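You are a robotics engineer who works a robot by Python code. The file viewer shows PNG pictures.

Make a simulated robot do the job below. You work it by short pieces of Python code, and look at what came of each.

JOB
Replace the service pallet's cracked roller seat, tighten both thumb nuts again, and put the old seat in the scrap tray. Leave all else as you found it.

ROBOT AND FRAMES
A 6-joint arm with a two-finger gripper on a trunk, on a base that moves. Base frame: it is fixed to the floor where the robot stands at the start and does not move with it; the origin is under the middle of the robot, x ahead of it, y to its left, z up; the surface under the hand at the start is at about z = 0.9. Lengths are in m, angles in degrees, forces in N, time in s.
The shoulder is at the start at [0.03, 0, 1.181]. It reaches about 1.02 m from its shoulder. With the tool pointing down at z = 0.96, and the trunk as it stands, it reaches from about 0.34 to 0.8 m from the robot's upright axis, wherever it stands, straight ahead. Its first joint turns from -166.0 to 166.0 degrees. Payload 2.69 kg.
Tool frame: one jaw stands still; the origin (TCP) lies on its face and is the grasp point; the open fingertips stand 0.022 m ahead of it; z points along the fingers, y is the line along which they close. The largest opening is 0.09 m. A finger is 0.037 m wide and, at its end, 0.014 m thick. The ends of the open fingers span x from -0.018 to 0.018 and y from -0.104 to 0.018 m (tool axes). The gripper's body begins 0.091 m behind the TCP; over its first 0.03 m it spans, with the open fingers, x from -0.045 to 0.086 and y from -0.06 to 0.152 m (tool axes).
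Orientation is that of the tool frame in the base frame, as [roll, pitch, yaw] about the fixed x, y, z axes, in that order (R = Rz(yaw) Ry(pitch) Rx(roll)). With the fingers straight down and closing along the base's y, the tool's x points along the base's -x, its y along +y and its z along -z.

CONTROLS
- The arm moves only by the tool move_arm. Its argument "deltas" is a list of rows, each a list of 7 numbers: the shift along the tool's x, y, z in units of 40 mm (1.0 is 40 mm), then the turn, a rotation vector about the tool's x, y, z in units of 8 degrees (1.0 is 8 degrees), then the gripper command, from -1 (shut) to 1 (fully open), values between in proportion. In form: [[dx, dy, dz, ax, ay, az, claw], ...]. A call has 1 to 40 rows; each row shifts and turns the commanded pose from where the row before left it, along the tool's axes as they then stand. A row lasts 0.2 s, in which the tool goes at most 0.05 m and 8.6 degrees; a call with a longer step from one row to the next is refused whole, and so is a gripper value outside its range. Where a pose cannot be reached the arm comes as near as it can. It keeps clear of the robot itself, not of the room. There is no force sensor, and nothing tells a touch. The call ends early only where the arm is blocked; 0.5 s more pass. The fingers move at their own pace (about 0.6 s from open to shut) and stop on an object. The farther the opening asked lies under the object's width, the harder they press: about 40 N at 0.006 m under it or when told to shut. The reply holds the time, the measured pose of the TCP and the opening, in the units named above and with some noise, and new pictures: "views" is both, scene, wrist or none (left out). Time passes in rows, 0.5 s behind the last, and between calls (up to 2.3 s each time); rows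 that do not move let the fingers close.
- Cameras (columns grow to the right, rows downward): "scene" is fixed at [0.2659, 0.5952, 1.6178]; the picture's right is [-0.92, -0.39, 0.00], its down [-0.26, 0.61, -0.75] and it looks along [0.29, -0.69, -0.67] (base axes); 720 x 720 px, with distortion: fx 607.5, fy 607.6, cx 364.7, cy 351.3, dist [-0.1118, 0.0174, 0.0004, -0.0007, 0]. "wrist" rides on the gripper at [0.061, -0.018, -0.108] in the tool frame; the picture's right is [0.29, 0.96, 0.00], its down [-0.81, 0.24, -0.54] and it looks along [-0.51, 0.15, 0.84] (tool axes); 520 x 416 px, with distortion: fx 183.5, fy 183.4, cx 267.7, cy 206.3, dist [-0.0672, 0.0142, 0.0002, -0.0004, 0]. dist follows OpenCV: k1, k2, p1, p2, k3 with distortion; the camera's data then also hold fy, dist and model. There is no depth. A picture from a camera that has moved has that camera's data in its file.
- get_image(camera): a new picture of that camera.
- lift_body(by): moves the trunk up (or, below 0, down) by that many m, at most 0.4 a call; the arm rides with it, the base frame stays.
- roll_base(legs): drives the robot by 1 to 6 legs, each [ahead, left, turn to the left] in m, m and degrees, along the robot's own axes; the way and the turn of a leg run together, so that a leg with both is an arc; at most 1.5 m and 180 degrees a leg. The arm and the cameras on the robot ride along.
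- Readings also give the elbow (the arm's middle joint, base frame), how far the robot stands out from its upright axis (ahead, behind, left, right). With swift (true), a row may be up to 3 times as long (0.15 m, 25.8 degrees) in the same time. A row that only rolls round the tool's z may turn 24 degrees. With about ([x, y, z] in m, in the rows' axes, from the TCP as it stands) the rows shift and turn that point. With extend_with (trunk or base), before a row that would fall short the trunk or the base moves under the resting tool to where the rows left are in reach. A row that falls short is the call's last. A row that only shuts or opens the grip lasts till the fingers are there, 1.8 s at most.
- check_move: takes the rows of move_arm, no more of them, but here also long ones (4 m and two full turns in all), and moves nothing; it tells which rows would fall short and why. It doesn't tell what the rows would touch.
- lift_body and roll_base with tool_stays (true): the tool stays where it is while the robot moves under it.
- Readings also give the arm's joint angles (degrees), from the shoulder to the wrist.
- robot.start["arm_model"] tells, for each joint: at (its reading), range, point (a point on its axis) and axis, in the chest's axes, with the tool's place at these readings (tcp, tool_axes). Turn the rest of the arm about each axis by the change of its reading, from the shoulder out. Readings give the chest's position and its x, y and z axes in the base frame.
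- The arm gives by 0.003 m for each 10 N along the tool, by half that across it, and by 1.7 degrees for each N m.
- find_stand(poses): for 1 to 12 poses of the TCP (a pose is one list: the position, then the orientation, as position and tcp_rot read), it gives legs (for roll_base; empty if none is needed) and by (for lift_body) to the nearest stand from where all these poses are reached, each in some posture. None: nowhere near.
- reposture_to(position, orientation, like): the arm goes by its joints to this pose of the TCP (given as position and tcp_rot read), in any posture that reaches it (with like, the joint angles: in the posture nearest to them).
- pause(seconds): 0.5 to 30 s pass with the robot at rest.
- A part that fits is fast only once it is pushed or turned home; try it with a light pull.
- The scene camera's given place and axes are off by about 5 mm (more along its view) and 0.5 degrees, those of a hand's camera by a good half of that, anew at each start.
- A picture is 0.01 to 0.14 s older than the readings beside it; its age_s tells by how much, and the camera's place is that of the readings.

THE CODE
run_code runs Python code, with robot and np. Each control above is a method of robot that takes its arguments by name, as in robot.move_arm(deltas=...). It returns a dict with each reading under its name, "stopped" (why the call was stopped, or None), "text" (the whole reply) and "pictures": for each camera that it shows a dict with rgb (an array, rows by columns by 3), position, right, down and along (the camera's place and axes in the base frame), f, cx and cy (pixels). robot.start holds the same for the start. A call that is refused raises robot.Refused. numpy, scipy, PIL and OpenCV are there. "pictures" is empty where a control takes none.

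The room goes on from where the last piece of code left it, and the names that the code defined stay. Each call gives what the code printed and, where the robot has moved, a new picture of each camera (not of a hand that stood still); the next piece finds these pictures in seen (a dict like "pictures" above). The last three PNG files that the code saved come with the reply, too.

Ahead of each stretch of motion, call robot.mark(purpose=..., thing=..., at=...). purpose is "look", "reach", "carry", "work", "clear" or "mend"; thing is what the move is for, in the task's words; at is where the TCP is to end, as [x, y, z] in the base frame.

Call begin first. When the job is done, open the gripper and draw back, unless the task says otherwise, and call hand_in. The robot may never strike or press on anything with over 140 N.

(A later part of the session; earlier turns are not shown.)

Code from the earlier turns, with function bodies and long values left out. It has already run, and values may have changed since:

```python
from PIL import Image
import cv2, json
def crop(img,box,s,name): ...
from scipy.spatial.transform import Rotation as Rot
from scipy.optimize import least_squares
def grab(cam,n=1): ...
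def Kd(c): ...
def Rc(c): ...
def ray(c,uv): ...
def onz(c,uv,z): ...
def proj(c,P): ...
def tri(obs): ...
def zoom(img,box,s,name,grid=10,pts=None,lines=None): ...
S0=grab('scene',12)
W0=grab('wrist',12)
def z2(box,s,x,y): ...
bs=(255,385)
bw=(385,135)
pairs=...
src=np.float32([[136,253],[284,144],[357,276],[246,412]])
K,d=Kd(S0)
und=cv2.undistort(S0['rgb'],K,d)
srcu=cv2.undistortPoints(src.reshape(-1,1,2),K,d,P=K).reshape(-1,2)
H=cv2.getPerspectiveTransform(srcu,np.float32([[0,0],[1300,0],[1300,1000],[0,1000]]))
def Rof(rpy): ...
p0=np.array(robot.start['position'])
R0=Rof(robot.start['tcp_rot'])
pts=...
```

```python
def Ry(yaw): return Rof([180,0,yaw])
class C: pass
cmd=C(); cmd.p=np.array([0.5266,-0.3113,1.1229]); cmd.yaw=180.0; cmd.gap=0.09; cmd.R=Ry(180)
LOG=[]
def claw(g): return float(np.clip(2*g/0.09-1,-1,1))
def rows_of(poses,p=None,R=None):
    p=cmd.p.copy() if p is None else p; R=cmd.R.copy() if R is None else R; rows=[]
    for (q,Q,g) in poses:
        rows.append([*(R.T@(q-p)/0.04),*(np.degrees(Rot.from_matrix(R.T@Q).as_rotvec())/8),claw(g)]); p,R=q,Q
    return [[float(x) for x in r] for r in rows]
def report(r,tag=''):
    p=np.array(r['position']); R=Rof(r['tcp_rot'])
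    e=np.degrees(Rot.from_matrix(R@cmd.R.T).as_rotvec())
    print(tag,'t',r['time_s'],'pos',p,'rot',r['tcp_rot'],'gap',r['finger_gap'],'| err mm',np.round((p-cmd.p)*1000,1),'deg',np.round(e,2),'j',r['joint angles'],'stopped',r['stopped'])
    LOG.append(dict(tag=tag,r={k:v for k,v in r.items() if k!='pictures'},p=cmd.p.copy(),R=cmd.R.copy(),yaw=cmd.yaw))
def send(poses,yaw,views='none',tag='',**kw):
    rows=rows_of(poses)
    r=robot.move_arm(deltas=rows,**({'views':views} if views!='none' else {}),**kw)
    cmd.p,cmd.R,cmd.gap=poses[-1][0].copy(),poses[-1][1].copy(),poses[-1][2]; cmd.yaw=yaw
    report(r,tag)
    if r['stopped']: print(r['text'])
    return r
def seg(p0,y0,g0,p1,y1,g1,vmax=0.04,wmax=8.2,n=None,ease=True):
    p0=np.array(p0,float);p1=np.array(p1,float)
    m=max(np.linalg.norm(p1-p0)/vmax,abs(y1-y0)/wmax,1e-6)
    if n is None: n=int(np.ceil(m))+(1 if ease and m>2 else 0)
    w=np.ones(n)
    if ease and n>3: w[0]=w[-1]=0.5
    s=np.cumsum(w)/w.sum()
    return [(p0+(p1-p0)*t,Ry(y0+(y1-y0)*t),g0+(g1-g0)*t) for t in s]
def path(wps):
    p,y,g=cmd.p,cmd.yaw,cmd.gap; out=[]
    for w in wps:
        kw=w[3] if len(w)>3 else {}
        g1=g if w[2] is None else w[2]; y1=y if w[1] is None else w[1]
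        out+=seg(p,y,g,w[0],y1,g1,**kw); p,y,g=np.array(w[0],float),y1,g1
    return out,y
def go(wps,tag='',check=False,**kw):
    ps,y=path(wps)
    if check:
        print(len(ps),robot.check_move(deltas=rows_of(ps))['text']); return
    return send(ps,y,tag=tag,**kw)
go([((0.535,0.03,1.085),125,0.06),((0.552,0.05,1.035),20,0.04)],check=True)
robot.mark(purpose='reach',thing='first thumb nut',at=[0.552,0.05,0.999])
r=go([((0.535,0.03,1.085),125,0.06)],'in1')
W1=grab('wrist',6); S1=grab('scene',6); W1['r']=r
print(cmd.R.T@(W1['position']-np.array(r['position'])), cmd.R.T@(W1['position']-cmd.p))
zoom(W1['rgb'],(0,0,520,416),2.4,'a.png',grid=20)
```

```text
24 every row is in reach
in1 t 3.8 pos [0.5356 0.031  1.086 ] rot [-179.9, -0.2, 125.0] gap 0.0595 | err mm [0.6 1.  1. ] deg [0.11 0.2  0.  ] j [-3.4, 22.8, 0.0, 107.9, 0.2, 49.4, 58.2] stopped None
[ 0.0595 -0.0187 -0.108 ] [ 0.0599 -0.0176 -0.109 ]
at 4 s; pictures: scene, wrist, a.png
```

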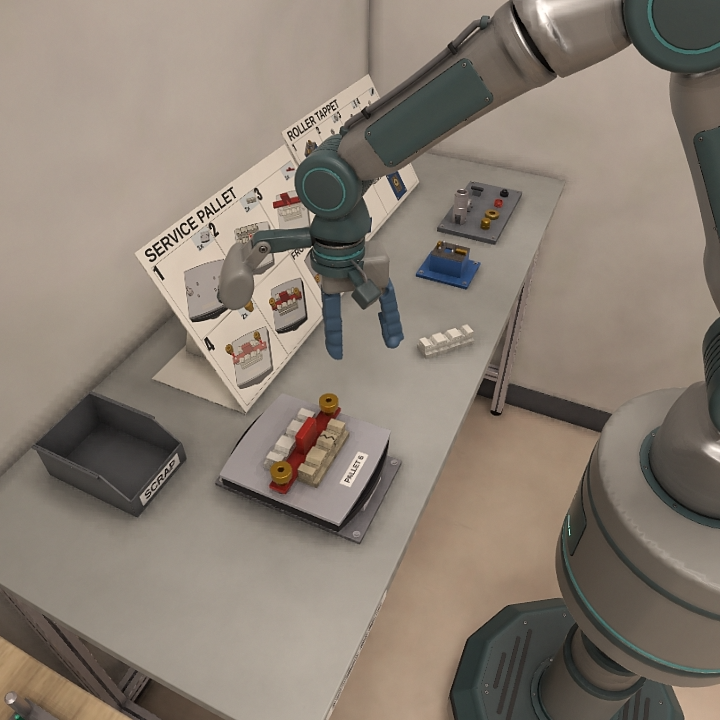

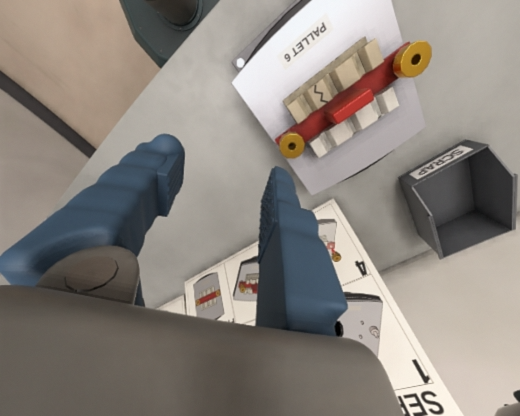

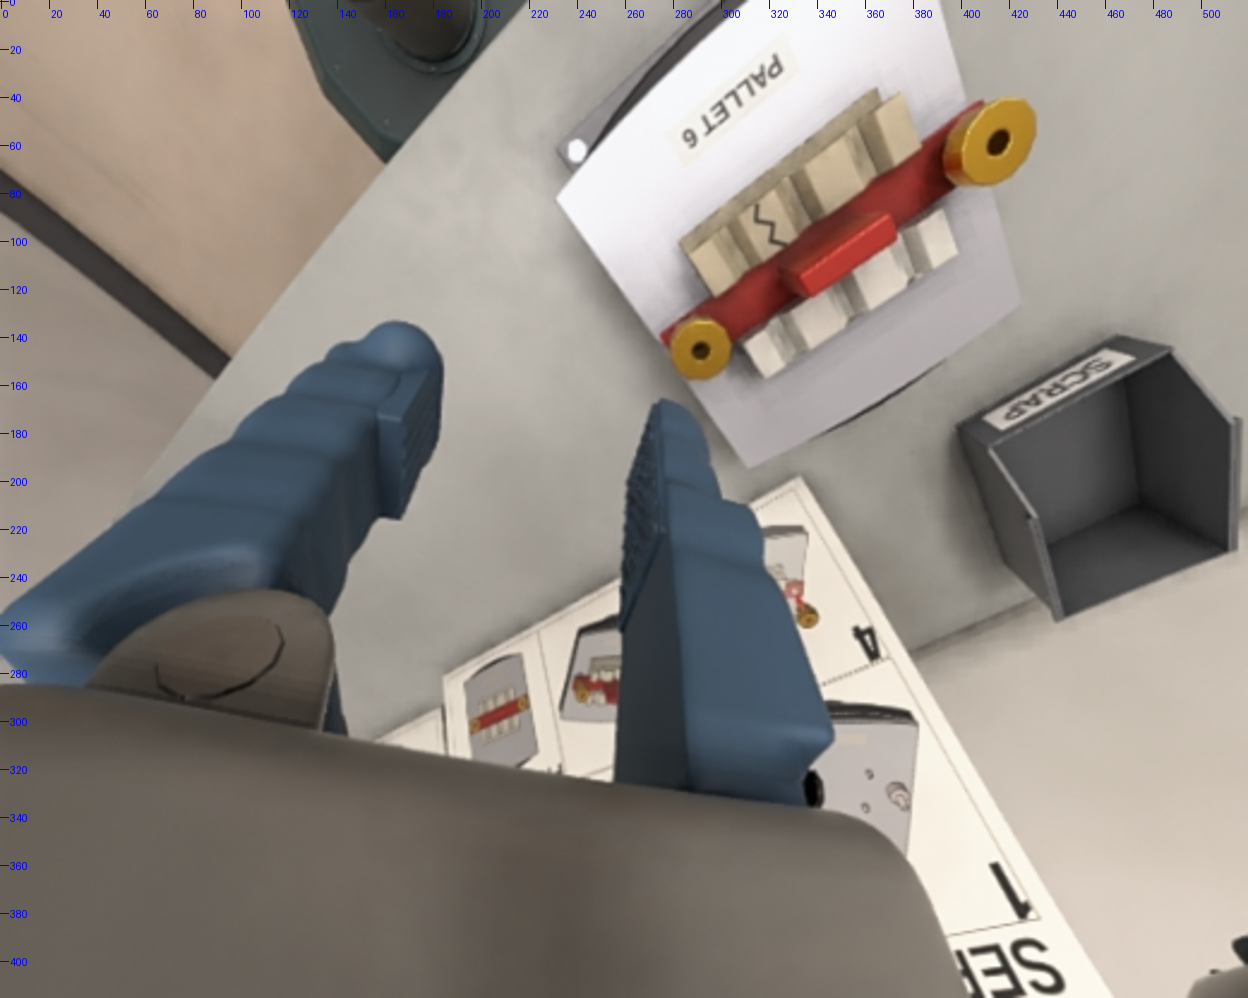

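```python
zoom(W1['rgb'],(265,25,445,165),7,'a.png',grid=10)
zoom(S1['rgb'],(300,260,420,370),8,'b.png',grid=10)
def darkc(c,uv,r=4):
    g=c['f32'].mean(2) if 'f32' in c else c['rgb'].mean(2)
    u=np.array(uv,float)
    for it in range(4):
        x0,y0=np.round(u).astype(int); R_=int(r+1)
        yy,xx=np.mgrid[y0-R_:y0+R_+1,x0-R_:x0+R_+1]; w=g[yy,xx]; m=np.hypot(xx-u[0],yy-u[1])<=r
        lo=w[m].min(); hi=np.percentile(w[m],75); ww=np.clip((hi-w)/(hi-lo)-0.25,0,0.5)*m
        u=np.array([(ww*xx).sum(),(ww*yy).sum()])/ww.sum()
    return u
A1=darkc(W1,(291.5,145),6); B1=darkc(W1,(415.5,59),8)
A0=darkc(W0,(466,222.5),4); B0=darkc(W0,(516,240),2)
As=darkc(S0,(328,399.5),4.5); Bs=darkc(S0,(280,469),5)
print(A1,B1,A0,B0,As,Bs)
print(tri([(W0,A0),(W1,A1)]),tri([(W0,B0),(W1,B1)]))
print(tri([(S0,As),(W1,A1)]),tri([(S0,Bs),(W1,B1)]))
for c,rr in [(W0,robot.start),(W1,W1['r'])]:
    R=Rof(rr['tcp_rot']); print(R.T@(c['position']-np.array(rr['position'])), R.T@Rc(c))
```

```text
[291.5633 145.7053] [415.473   58.8663] [466.0104 222.5399] [516.1642 239.9853] [328.2548 399.7899] [280.4883 469.2987]
(array([0.5429, 0.0588, 0.9894]), [array([ 0.38, -0.6 ]), array([0.6 , 0.92])]) (array([0.5468, 0.1953, 0.9895]), [array([ 0.38, -0.48]), array([0.5 , 1.08])])
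(array([0.5474, 0.0594, 0.9832]), [array([2.63, 0.82]), array([2.57, 2.36])]) (array([0.5499, 0.1981, 0.9864]), [array([2.21, 1.02]), array([2.11, 2.61])])
[ 0.0597 -0.0195 -0.1073] [[ 0.2884 -0.8087 -0.5127]
 [ 0.9575  0.2443  0.1534]
 [ 0.0012 -0.5351  0.8448]]
[ 0.0598 -0.0189 -0.1078] [[ 0.2878 -0.8094 -0.5118]
 [ 0.9577  0.2423  0.1553]
 [-0.0017 -0.5349  0.8449]]
at 4 s; pictures: a.png, b.png
```

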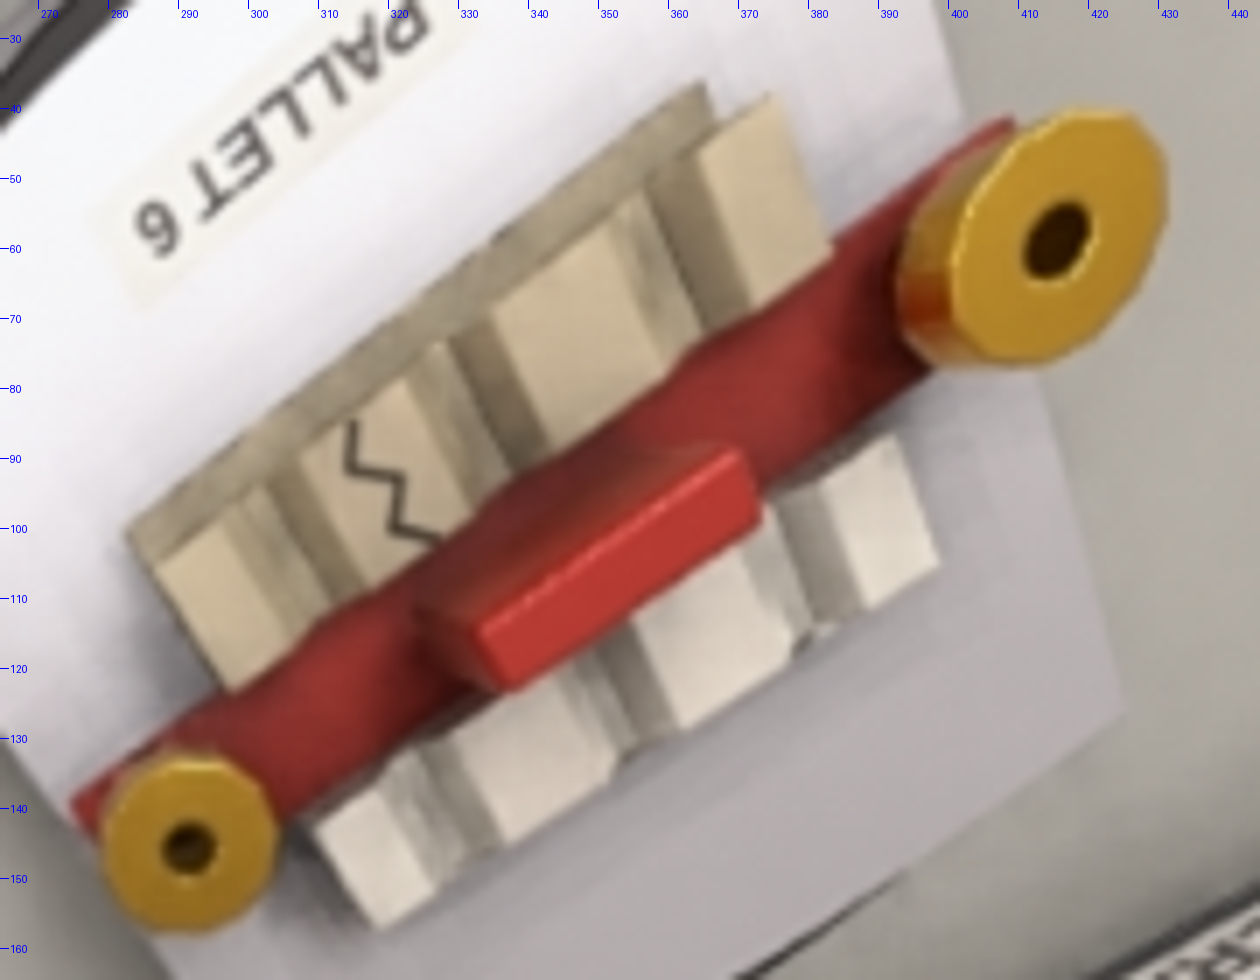

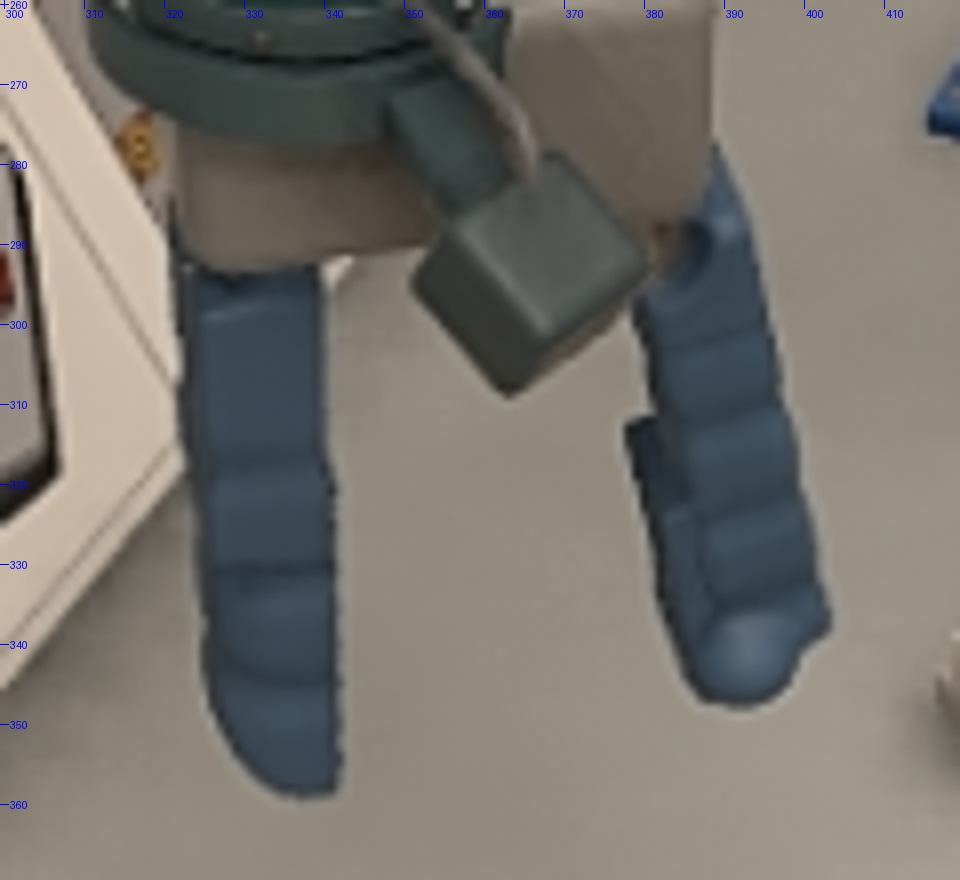

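```python
def ty(yaw): return Ry(yaw)[:,1]
def tx(yaw): return Ry(yaw)[:,0]
nA=np.array([0.545,0.059,0])
r=go([(nA+0.018*ty(22)+[0,0,1.036],22,0.04)],'in2')
W2=grab('wrist',6); S2=grab('scene',6); W2['r']=r
zoom(W2['rgb'],(0,0,520,416),2.4,'a.png',grid=20)
zoom(S2['rgb'],(280,310,400,430),8,'b.png',grid=10)
```

```text
in2 t 7.5 pos [0.552  0.0439 1.0367] rot [179.9, 0.1, 21.9] gap 0.0395 | err mm [0.3 1.6 0.7] deg [-0.13  0.06 -0.1 ] j [-4.8, 28.9, 0.0, 106.8, -0.1, 44.2, 162.9] stopped None
at 8 s; pictures: scene, wrist, a.png, b.png
```

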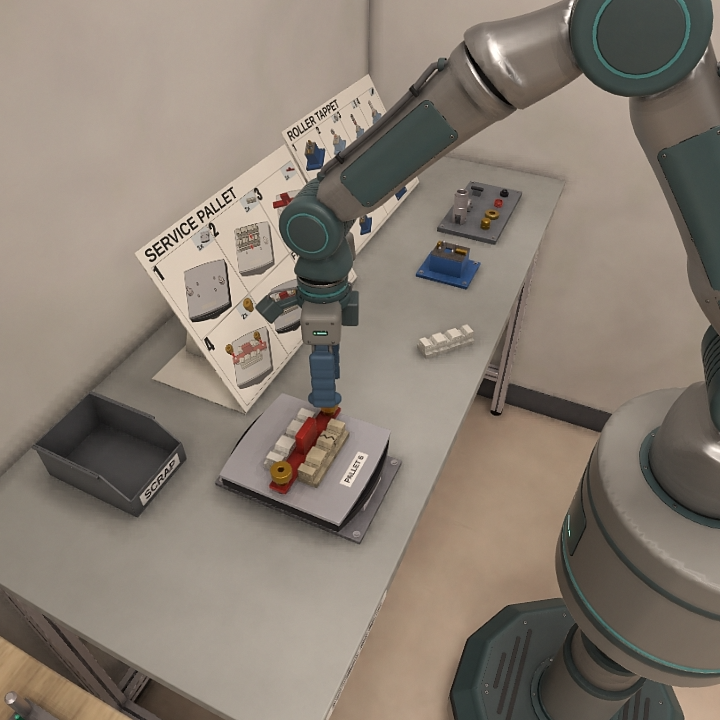

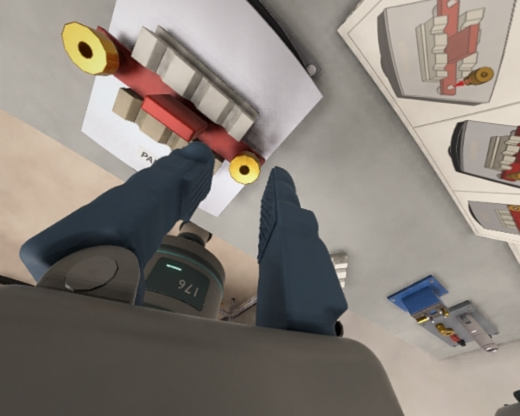

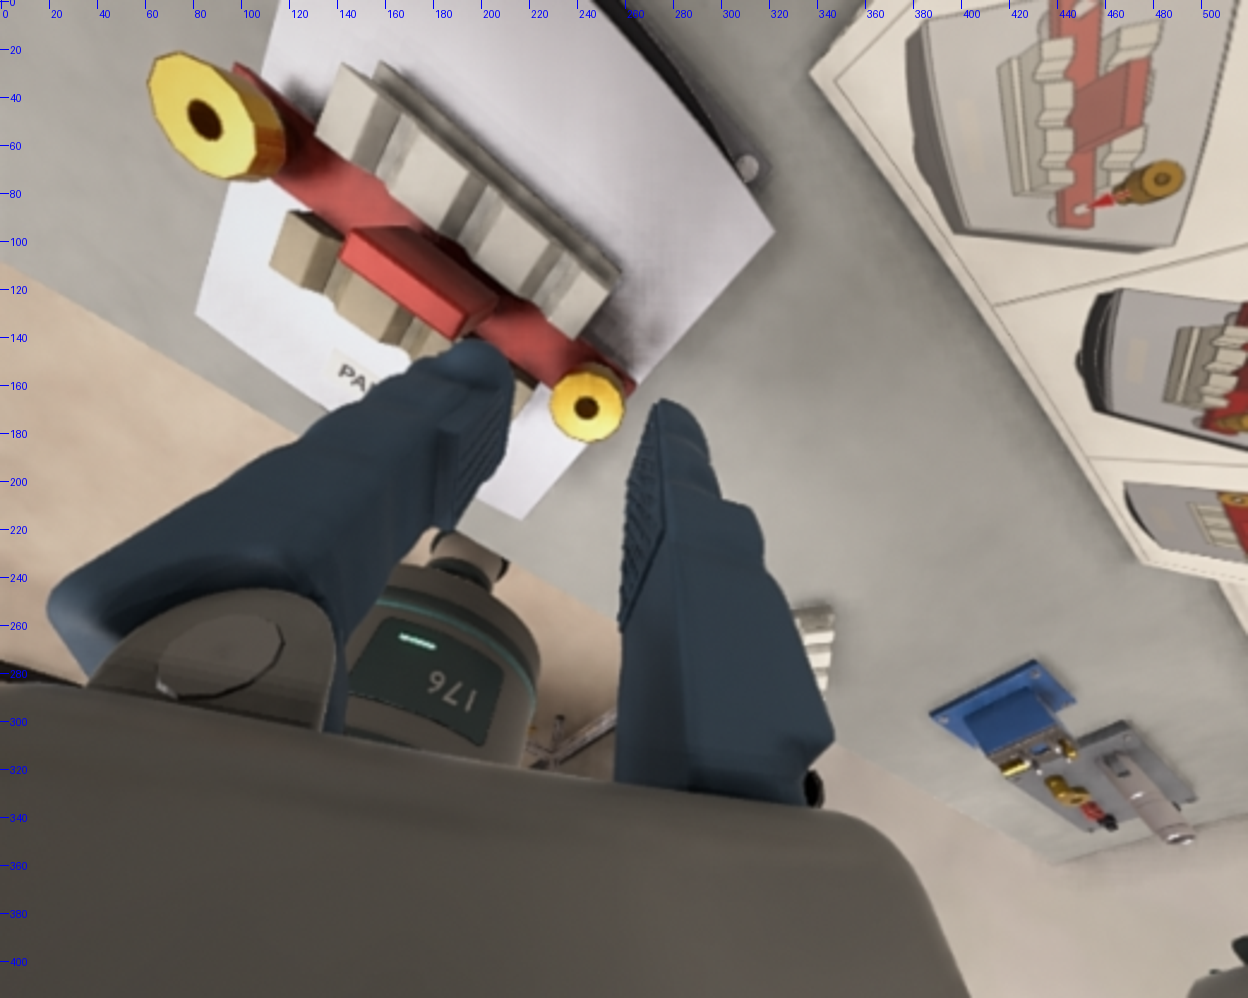

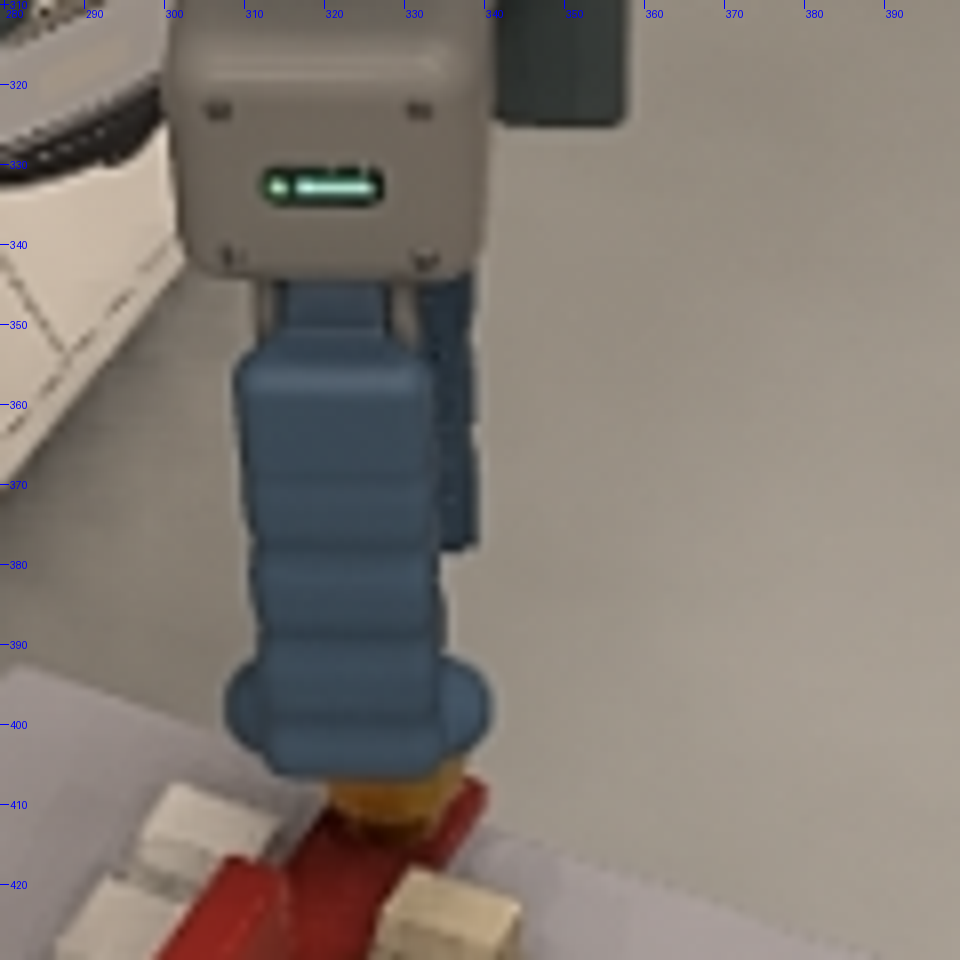

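```python
zoom(W2['rgb'],(55,10,215,160),7.5,'a.png',grid=10)
zoom(W2['rgb'],(190,10,360,230),5.5,'b.png',grid=10)
zoom(S0['rgb'],(205,380,415,550),6,'c.png',grid=10)
```

```text
at 8 s; pictures: a.png, b.png, c.png
```

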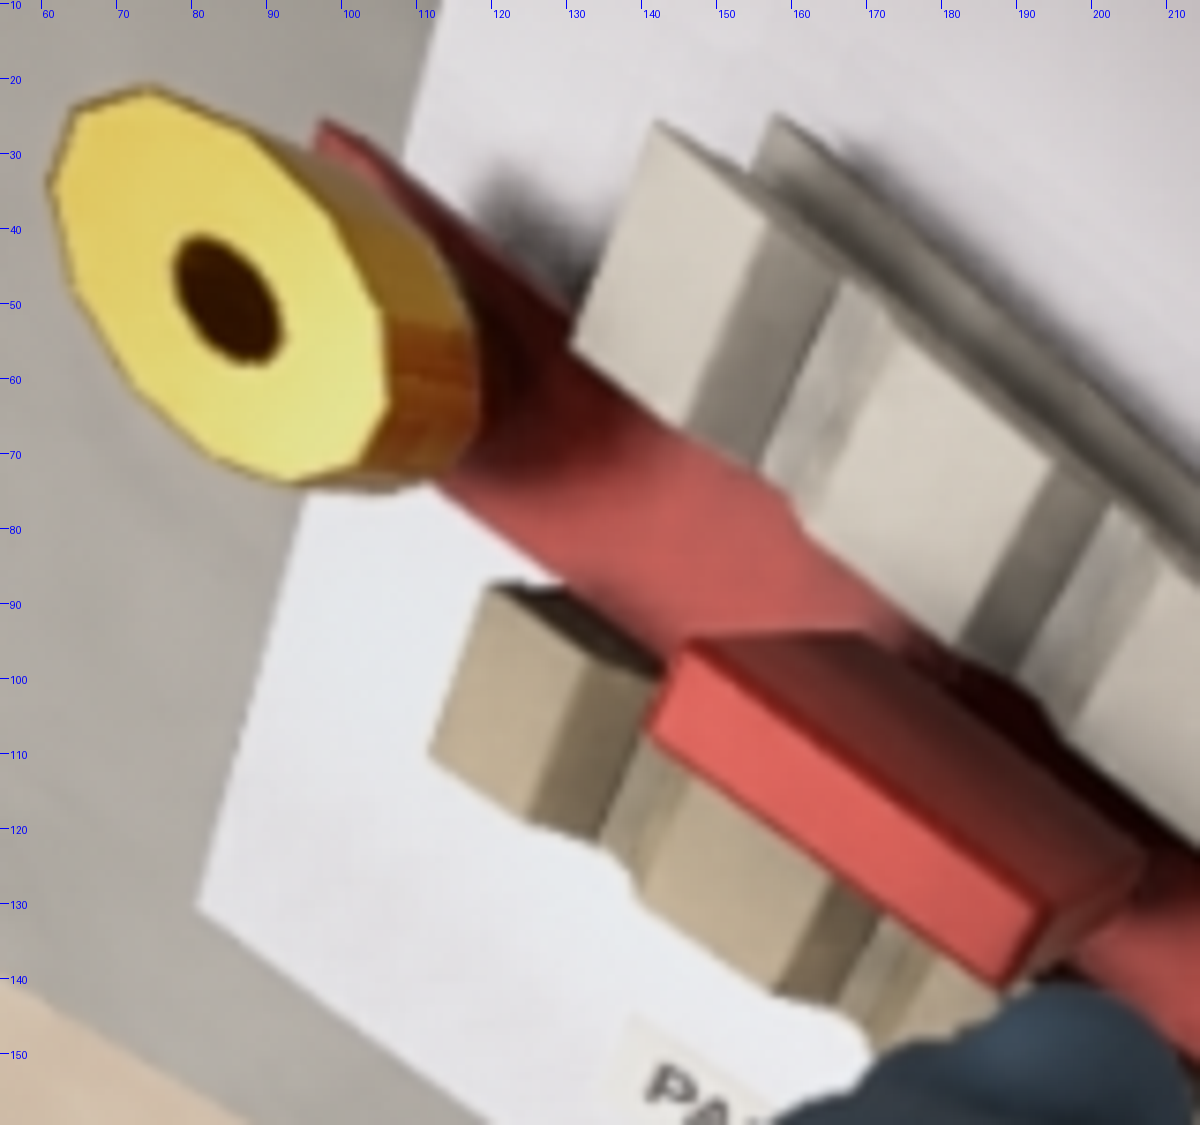

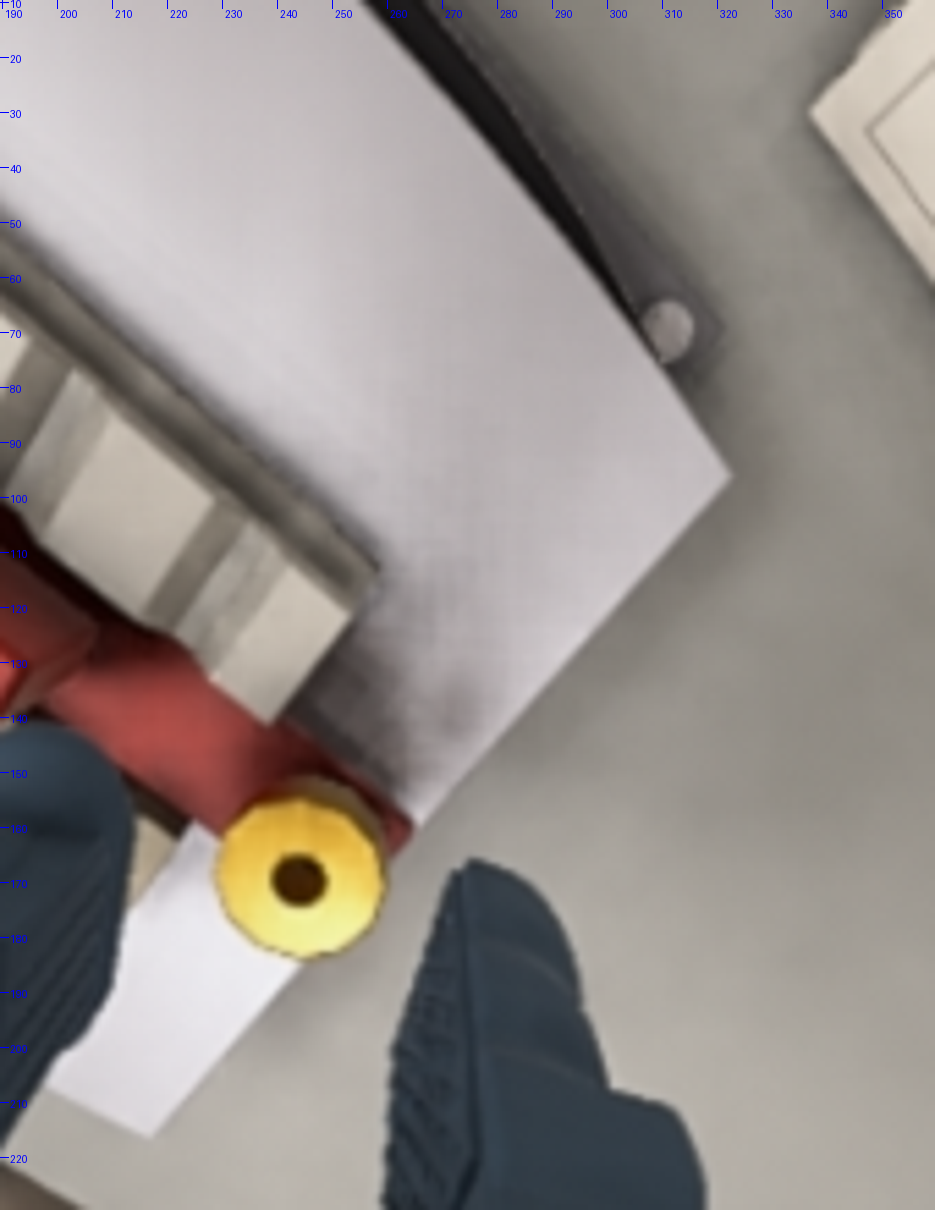

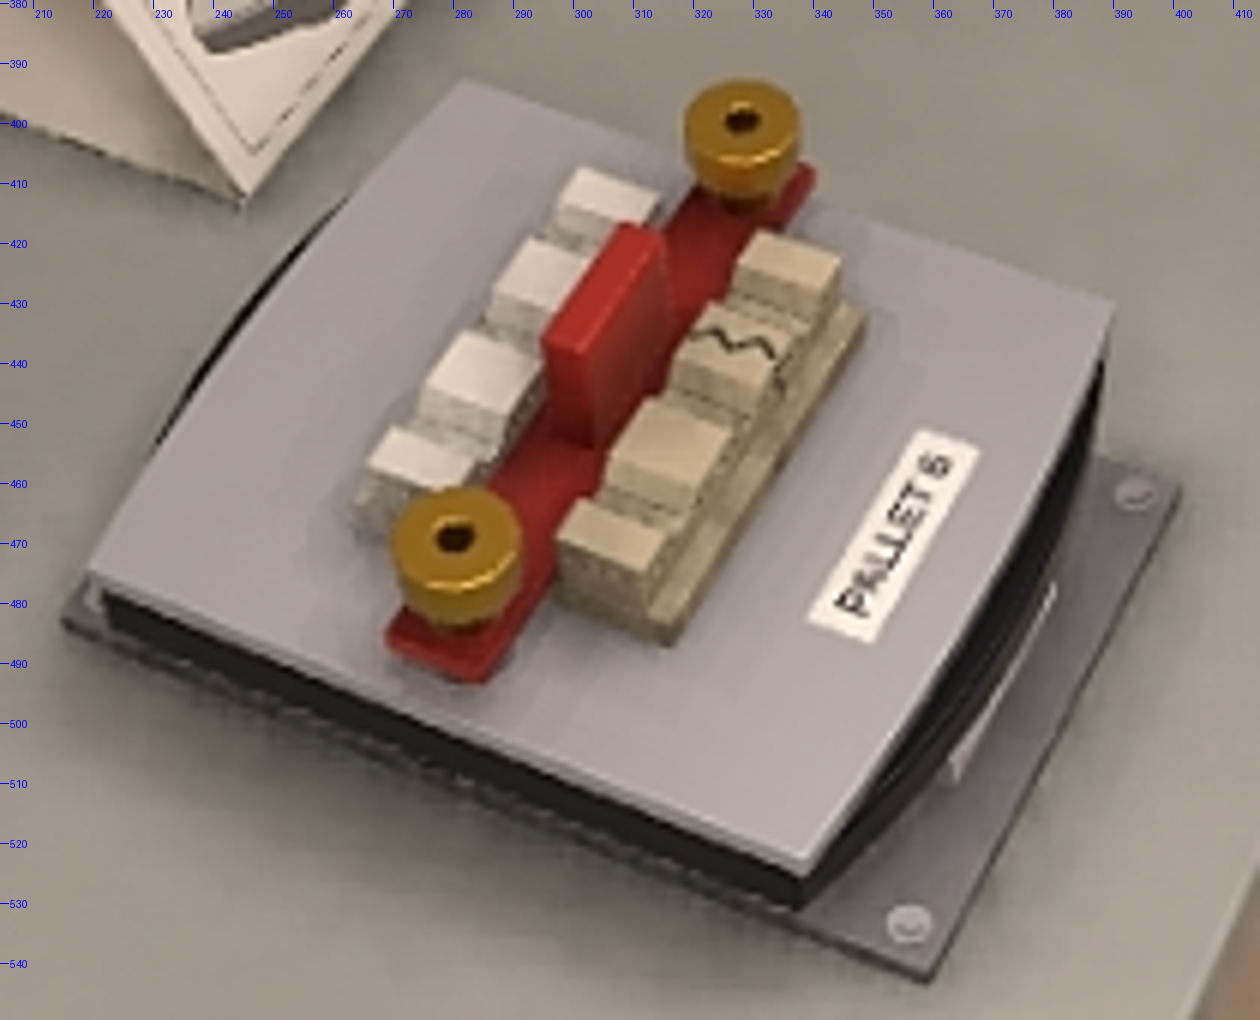

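```python
V={'W0':W0,'W1':W1,'W2':W2,'S':S0}
OBS=[]
def add(v,box,s,d,sig=0.5):
    for k,xy in d.items(): OBS.append((v,k,np.array(z2(box,s,*xy)),sig))
def addp(v,k,uv,sig=0.25): OBS.append((v,k,np.array(uv,float),sig))
add('W1',(265,25),7,dict(oNA=(153,568),oFA=(232,693),oNB=(773,93),oFB=(833,255),gNA=(313,825),gFA=(381,931),gNB=(893,433),gFB=(940,563),pFB=(1127,712)))
add('W1',(0,0),2.4,dict(pNA=(556,199),pFA=(749,468),screw=(577,151),bbl=(801,476),bbr=(443,674)),0.7)
add('W2',(55,10),7.5,dict(oFB=(491,585),oNB=(428,753),gFB=(655,120),gNB=(570,346),pNB=(195,907)))
add('W2',(190,10),5.5,dict(gFA=(350,613),gNA=(270,726),pFA=(733,475),pNA=(150,1139),bbl=(808,113)))
add('S',(255,385),9,dict(oNA=(812,343),oFA=(690,300),oNB=(517,810),oFB=(385,762),gFA=(420,204),gNA=(543,245),gFB=(101,648)))
add('S',(205,380),6,dict(pFA=(465,79),pNA=(1116,303),pNB=(806,860),pFB=(88,570),screw=(1134,494),bbl=(248,200)))
add('W0',(385,135),7,dict(pNA=(678,212),pFA=(176,745),pFB=(548,856),screw=(617,130),oNA=(685,497),oFA=(613,556)))
add('W0',(0,100),3,dict(bbl=(1170,441),bbr=(677,307)),0.7); addp('S','bbr',(357,276),1.0)
add('W0',(295,55),10,dict(n1=(228,190),n2=(372,98),n3=(600,755),n4=(472,825)))
add('S',(410,315),13,dict(n1=(742,118),n2=(828,213),n3=(202,406),n4=(120,318)))
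A2=darkc(W2,(244,169.5),7); B2=darkc(W2,(85,49.5),11)
for v,a,b in [('W0',A0,B0),('W1',A1,B1),('W2',A2,B2),('S',As,Bs)]: addp(v,'A',a); addp(v,'B',b)
def corr(c,x):  # x: dp(3, camera axes, m), drot(3, camera axes, rad)
    R=Rc(c); c2=dict(c); c2['position']=c['position']+R@x[:3]; R2=R@Rot.from_rotvec(x[3:6]).as_matrix()
    c2['right'],c2['down'],c2['along']=R2.T; return c2
CAL={}
def BA(verbose=True,extra=None):
    names=sorted({o[1] for o in OBS if sum(1 for q in OBS if q[1]==o[1])>1}); wv=[v for v in V if v!='S']
    P0=np.array([tri([(V[o[0]],o[2]) for o in OBS if o[1]==k])[0] for k in names])
    by={v:[o for o in OBS if o[0]==v and o[1] in names] for v in V}
    def unpack(x):
        xw,xs=x[:6],x[6:12]; xv=x[12:12+6*len(wv)].reshape(-1,6); P=x[12+6*len(wv):].reshape(-1,3)
        cams={v:corr(V[v],xw+xv[i]) for i,v in enumerate(wv)}; cams['S']=corr(V['S'],xs); return xw,xs,xv,P,cams
    def f(x):
        xw,xs,xv,P,cams=unpack(x); out=[]
        for v,os_ in by.items():
            if not os_: continue
            uv=proj(cams[v],P[[names.index(o[1]) for o in os_]])
            out.append(((uv-np.array([o[2] for o in os_]))/np.array([o[3] for o in os_])[:,None]).ravel())
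        out+= [xw[:3]/0.002,xw[3:]/np.radians(0.25),xs[:3]/np.array([.004,.004,.008]),xs[3:]/np.radians(0.45),(xv[:,:3]/0.0004).ravel(),(xv[:,3:]/np.radians(0.08)).ravel()]
        if extra: out.append(extra(dict(zip(names,P)),cams))
        return np.concatenate(out)
    x0=np.r_[np.zeros(12+6*len(wv)),P0.ravel()]
    s=least_squares(f,x0,loss='soft_l1',f_scale=1.5,x_scale=0.001)
    xw,xs,xv,P,cams=unpack(s.x); cov=np.linalg.inv(s.jac.T@s.jac); sd=np.sqrt(np.diag(cov))
    CAL.update(xw=xw,xs=xs,P=dict(zip(names,P)),cams=cams)
    if verbose:
        print('cost',s.cost,len(s.fun)); print('wrist',xw[:3]*1e3,np.degrees(xw[3:]),'sd',sd[:3]*1e3); print('scene',xs[:3]*1e3,np.degrees(xs[3:]))
        sp=sd[12+6*len(wv):].reshape(-1,3)
        for k,p,q in zip(names,P,sp): print(k,p,np.round(q*1e3,1),[ (o[0],round(float(np.linalg.norm(proj(cams[o[0]],p)[0]-o[2])),1)) for o in OBS if o[1]==k])
BA()
```

```text
cost 10.10723728800445 154
wrist [ 2.1785 -0.0867  0.0639] [ 0.0809  0.0015 -0.0996] sd [0.6371 1.1715 1.6651]
scene [ 0.9973  0.2373 -3.502 ] [0.0802 0.4235 0.0621]
A [0.5426 0.0608 0.9892] [0.5 0.5 2.1] [('W0', 0.1), ('W1', 0.1), ('W2', 0.1), ('S', 0.1)]
B [0.5464 0.1968 0.9894] [0.7 1.  2.1] [('W0', 0.0), ('W1', 0.0), ('W2', 0.0), ('S', 0.1)]
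bbl [0.6907 0.0635 0.9013] [1.  0.8 2.7] [('W1', 0.5), ('W2', 0.2), ('S', 0.2), ('W0', 0.2)]
bbr [ 0.6787 -0.3573  0.9004] [1.8 1.8 3.4] [('W1', 0.8), ('W0', 0.7), ('S', 0.2)]
gFA [0.5782 0.0782 0.976 ] [0.6 0.6 2.3] [('W1', 0.1), ('W2', 0.0), ('S', 0.1)]
gFB [0.5807 0.1774 0.9759] [0.7 1.  2.2] [('W1', 0.4), ('W2', 0.2), ('S', 0.1)]
gNA [0.5561 0.0782 0.9755] [0.6 0.6 2.3] [('W1', 0.4), ('W2', 0.2), ('S', 0.2)]
gNB [0.559  0.1777 0.9765] [0.7 1.1 2.4] [('W1', 0.2), ('W2', 0.1)]
n1 [ 0.4217 -0.2695  0.9214] [1.  1.  2.7] [('W0', 0.1), ('S', 0.2)]
n2 [ 0.4053 -0.2547  0.9207] [1.  1.  2.7] [('W0', 0.0), ('S', 0.1)]
n3 [ 0.4729 -0.1808  0.9215] [0.9 1.  2.5] [('W0', 0.1), ('S', 0.2)]
n4 [ 0.4893 -0.195   0.9204] [0.9 1.  2.5] [('W0', 0.1), ('S', 0.1)]
oFA [0.53   0.0792 0.975 ] [0.7 0.7 2.2] [('W1', 0.4), ('S', 0.1), ('W0', 0.8)]
oFB [0.5328 0.1787 0.9753] [0.7 1.  2.2] [('W1', 0.4), ('W2', 0.2), ('S', 0.2)]
oNA [0.5083 0.0798 0.9752] [0.7 0.7 2.2] [('W1', 0.3), ('S', 0.2), ('W0', 0.3)]
oNB [0.5112 0.1793 0.9754] [0.7 1.  2.2] [('W1', 0.3), ('W2', 0.4), ('S', 0.3)]
pFA [0.6328 0.0408 0.9491] [0.7 0.7 2.3] [('W1', 0.5), ('W2', 0.3), ('S', 0.1), ('W0', 0.4)]
pFB [0.6381 0.212  0.9482] [1.  1.2 2.3] [('W1', 0.3), ('S', 0.3), ('W0', 0.3)]
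pNA [0.4516 0.0458 0.9488] [0.7 0.8 2.2] [('W1', 0.7), ('W2', 0.4), ('S', 0.1), ('W0', 0.2)]
pNB [0.456  0.2168 0.9491] [1.  1.2 2.2] [('W2', 0.0), ('S', 0.0)]
screw [0.4371 0.0658 0.9053] [0.8 0.9 2.3] [('W1', 0.4), ('S', 0.3), ('W0', 0.0)]
at 8 s; pictures: none, as the robot has not moved
```

```python
def SC(c=None): return corr(S0 if c is None else c,CAL['xs'])
def WC(c): return corr(c,CAL['xw'])
def tool(r,v): return np.array(r['position'])+np.array(v,float).reshape(-1,3)@Rof(r['tcp_rot']).T
fl=[(0.015,0,-0.02),(0.015,0,0.022),(-0.015,0,0.022),(-0.015,0,-0.02)]
fl2=[(0.015,0.007,0.022),(-0.015,0.007,0.022)]
zoom(S0['rgb'],(400,170,465,230),14,'a.png',lines=[proj(SC(),tool(robot.start,fl)),proj(SC(),tool(robot.start,fl2))])
zoom(S1['rgb'],(310,300,410,370),12,'b.png',lines=[proj(SC(),tool(W1['r'],fl)),proj(SC(),tool(W1['r'],fl2))])
zoom(W1['rgb'],(235,150,325,275),9,'c.png',lines=[proj(WC(W1),tool(W1['r'],fl)),proj(WC(W1),tool(W1['r'],fl2))])
```

```text
at 8 s; pictures: a.png, b.png, c.png
```

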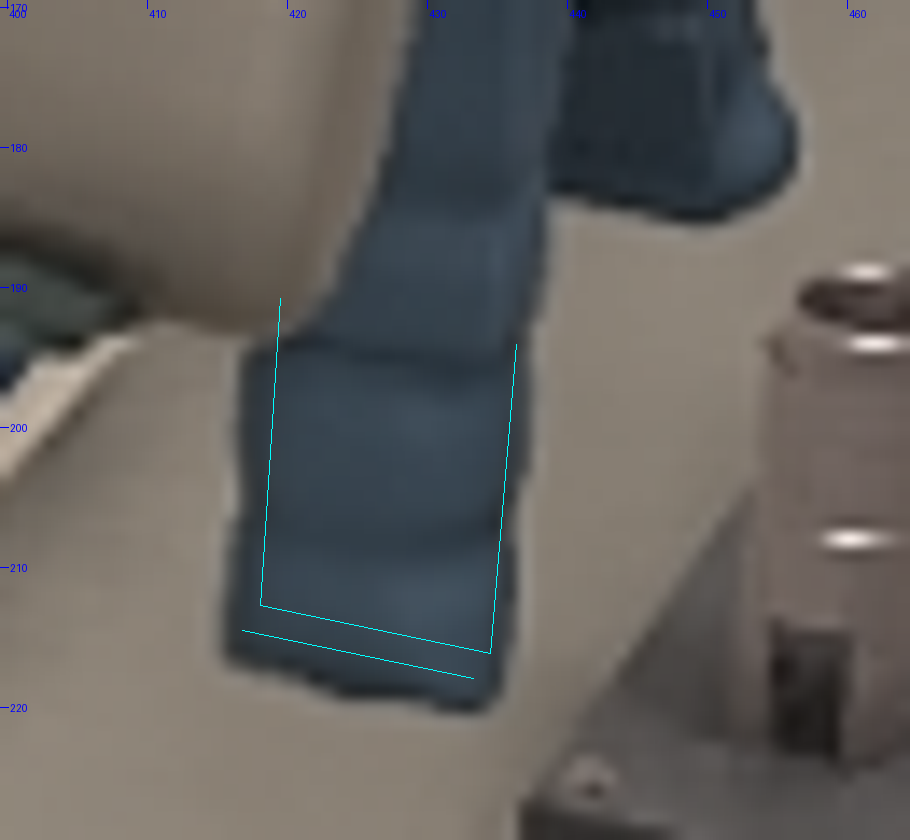

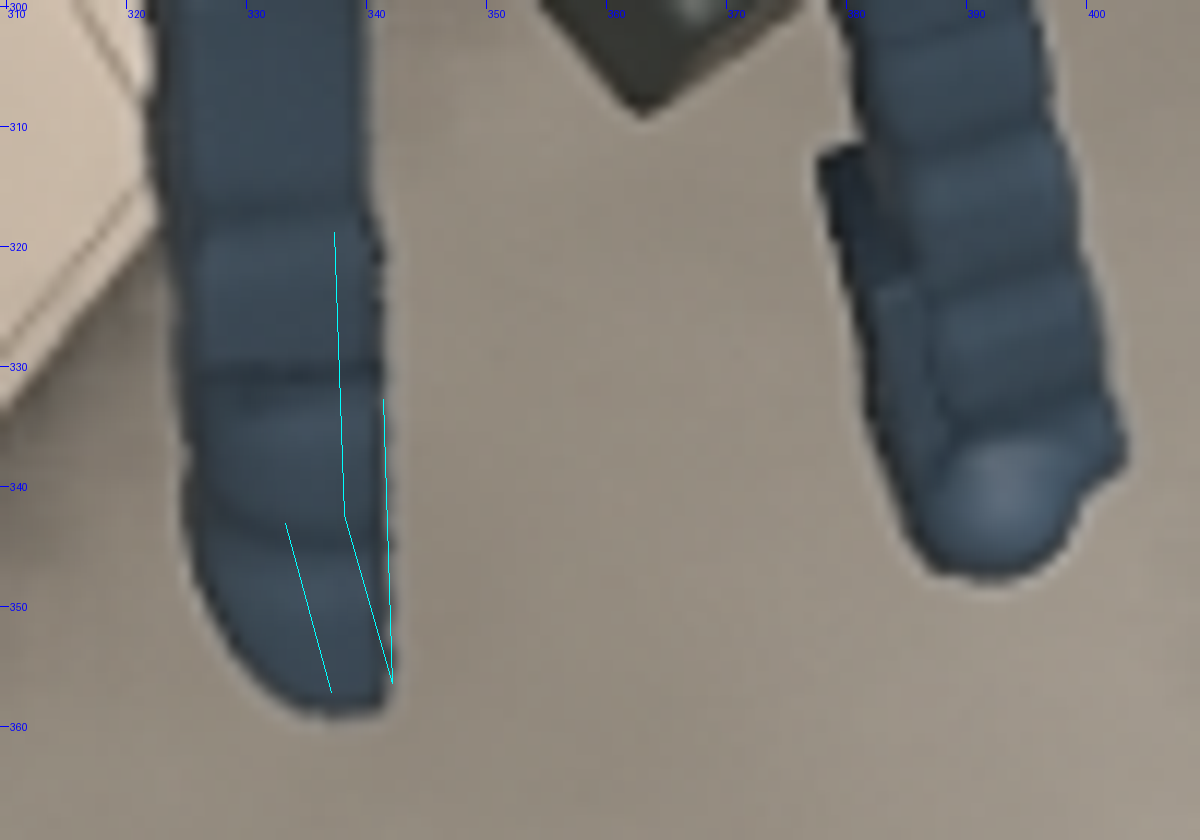

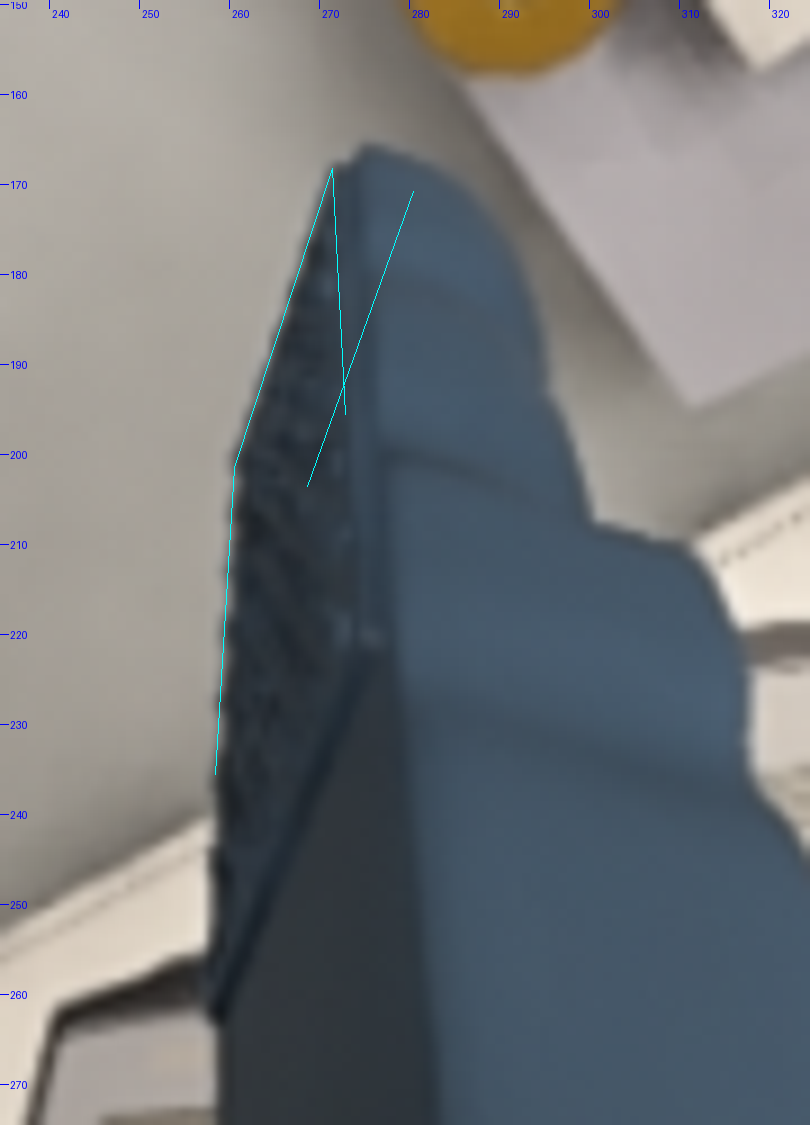

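```python
def totool(r,P): return (np.array(P)-np.array(r['position']))@Rof(r['tcp_rot'])
def ontoolx(c,r,uv,x,ax=0):
    R=Rof(r['tcp_rot']); o=totool(r,c['position']); v=ray(c,uv)@R
    return o+v*((x-o[ax])/v[:,ax])[:,None]
zoom(W2['rgb'],(150,125,300,235),8,'a.png',grid=10)
# outline of the swinging finger on the plane of its camera-side flank
print('S1 gap60',ontoolx(SC(),W1['r'],[z2((310,300),12,*p) for p in [(930,575),(1000,580),(1075,540),(1128,455),(880,440),(872,292),(1000,495)]],0.014))
print('W1 gap60',ontoolx(WC(W1),W1['r'],[z2((0,0),2.4,*p) for p in [(440,360),(400,320),(378,418),(402,418),(325,350)]],0.014))
print('W2 gap40',ontoolx(WC(W2),W2['r'],[z2((0,0),2.4,*p) for p in [(513,378),(475,337),(438,432),(460,432),(410,365)]],0.014))
zt=CAL['P']['B'][2]
pts=[z2((55,10),7.5,*p) for p in [(148,87),(75,110),(48,188),(75,290),(135,390),(212,458),(290,485),(358,465),(390,405),(381,312),(330,210),(245,125)]]
Q=onz(WC(W2),pts,zt)-CAL['P']['B']; print(np.hypot(Q[:,0],Q[:,1])*1e3, np.degrees(np.arctan2(Q[:,1],Q[:,0])))
Q=onz(WC(W2),[z2((55,10),7.5,*p) for p in [(172,270),(284,335),(200,233),(255,367)]],zt)-CAL['P']['B']; print(np.hypot(Q[:,0],Q[:,1])*1e3)
def circ(c,z,r,n=40): a=np.linspace(0,2*np.pi,n); return np.c_[c[0]+r*np.cos(a),c[1]+r*np.sin(a),np.full(n,z)]
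Bp=CAL['P']['B']
zoom(W2['rgb'],(55,10,135,90),12,'b.png',lines=[proj(WC(W2),circ(Bp,zt-d,0.0138)) for d in (0,0.012)])
zoom(S0['rgb'],(260,452,305,497),20,'c.png',lines=[proj(SC(),circ(Bp,zt-d,r_)) for d,r_ in ((0,0.0138),(0.012,0.0138),(0.026,0.008))])
```

```text
S1 gap60 [[ 0.014  -0.0629  0.018 ]
 [ 0.014  -0.0713  0.0203]
 [ 0.014  -0.08    0.0158]
 [ 0.014  -0.0858  0.0041]
 [ 0.014  -0.0566 -0.0033]
 [ 0.014  -0.0552 -0.025 ]
 [ 0.014  -0.0709  0.0074]]
W1 gap60 [[ 0.014  -0.0612  0.013 ]
 [ 0.014  -0.0838  0.0377]
 [ 0.014  -0.0581 -0.0267]
 [ 0.014  -0.0545 -0.0242]
 [ 0.014  -0.0842 -0.0007]]
W2 gap40 [[ 0.014  -0.0408  0.0143]
 [ 0.014  -0.0604  0.0411]
 [ 0.014  -0.0459 -0.0261]
 [ 0.014  -0.0422 -0.0238]
 [ 0.014  -0.065   0.0038]]
[13.8102 13.7215 13.7746 13.5192 13.7145 13.7646 13.738  13.8665 13.9951 13.916  13.9595 14.0058] [  34.3371   64.6898   95.5203  124.8921  155.4626 -175.3632 -145.9573 -113.9672  -85.2727  -55.5049  -25.6989    3.9461]
[4.4359 4.7055 4.6568 4.694 ]
at 8 s; pictures: a.png, b.png, c.png
```

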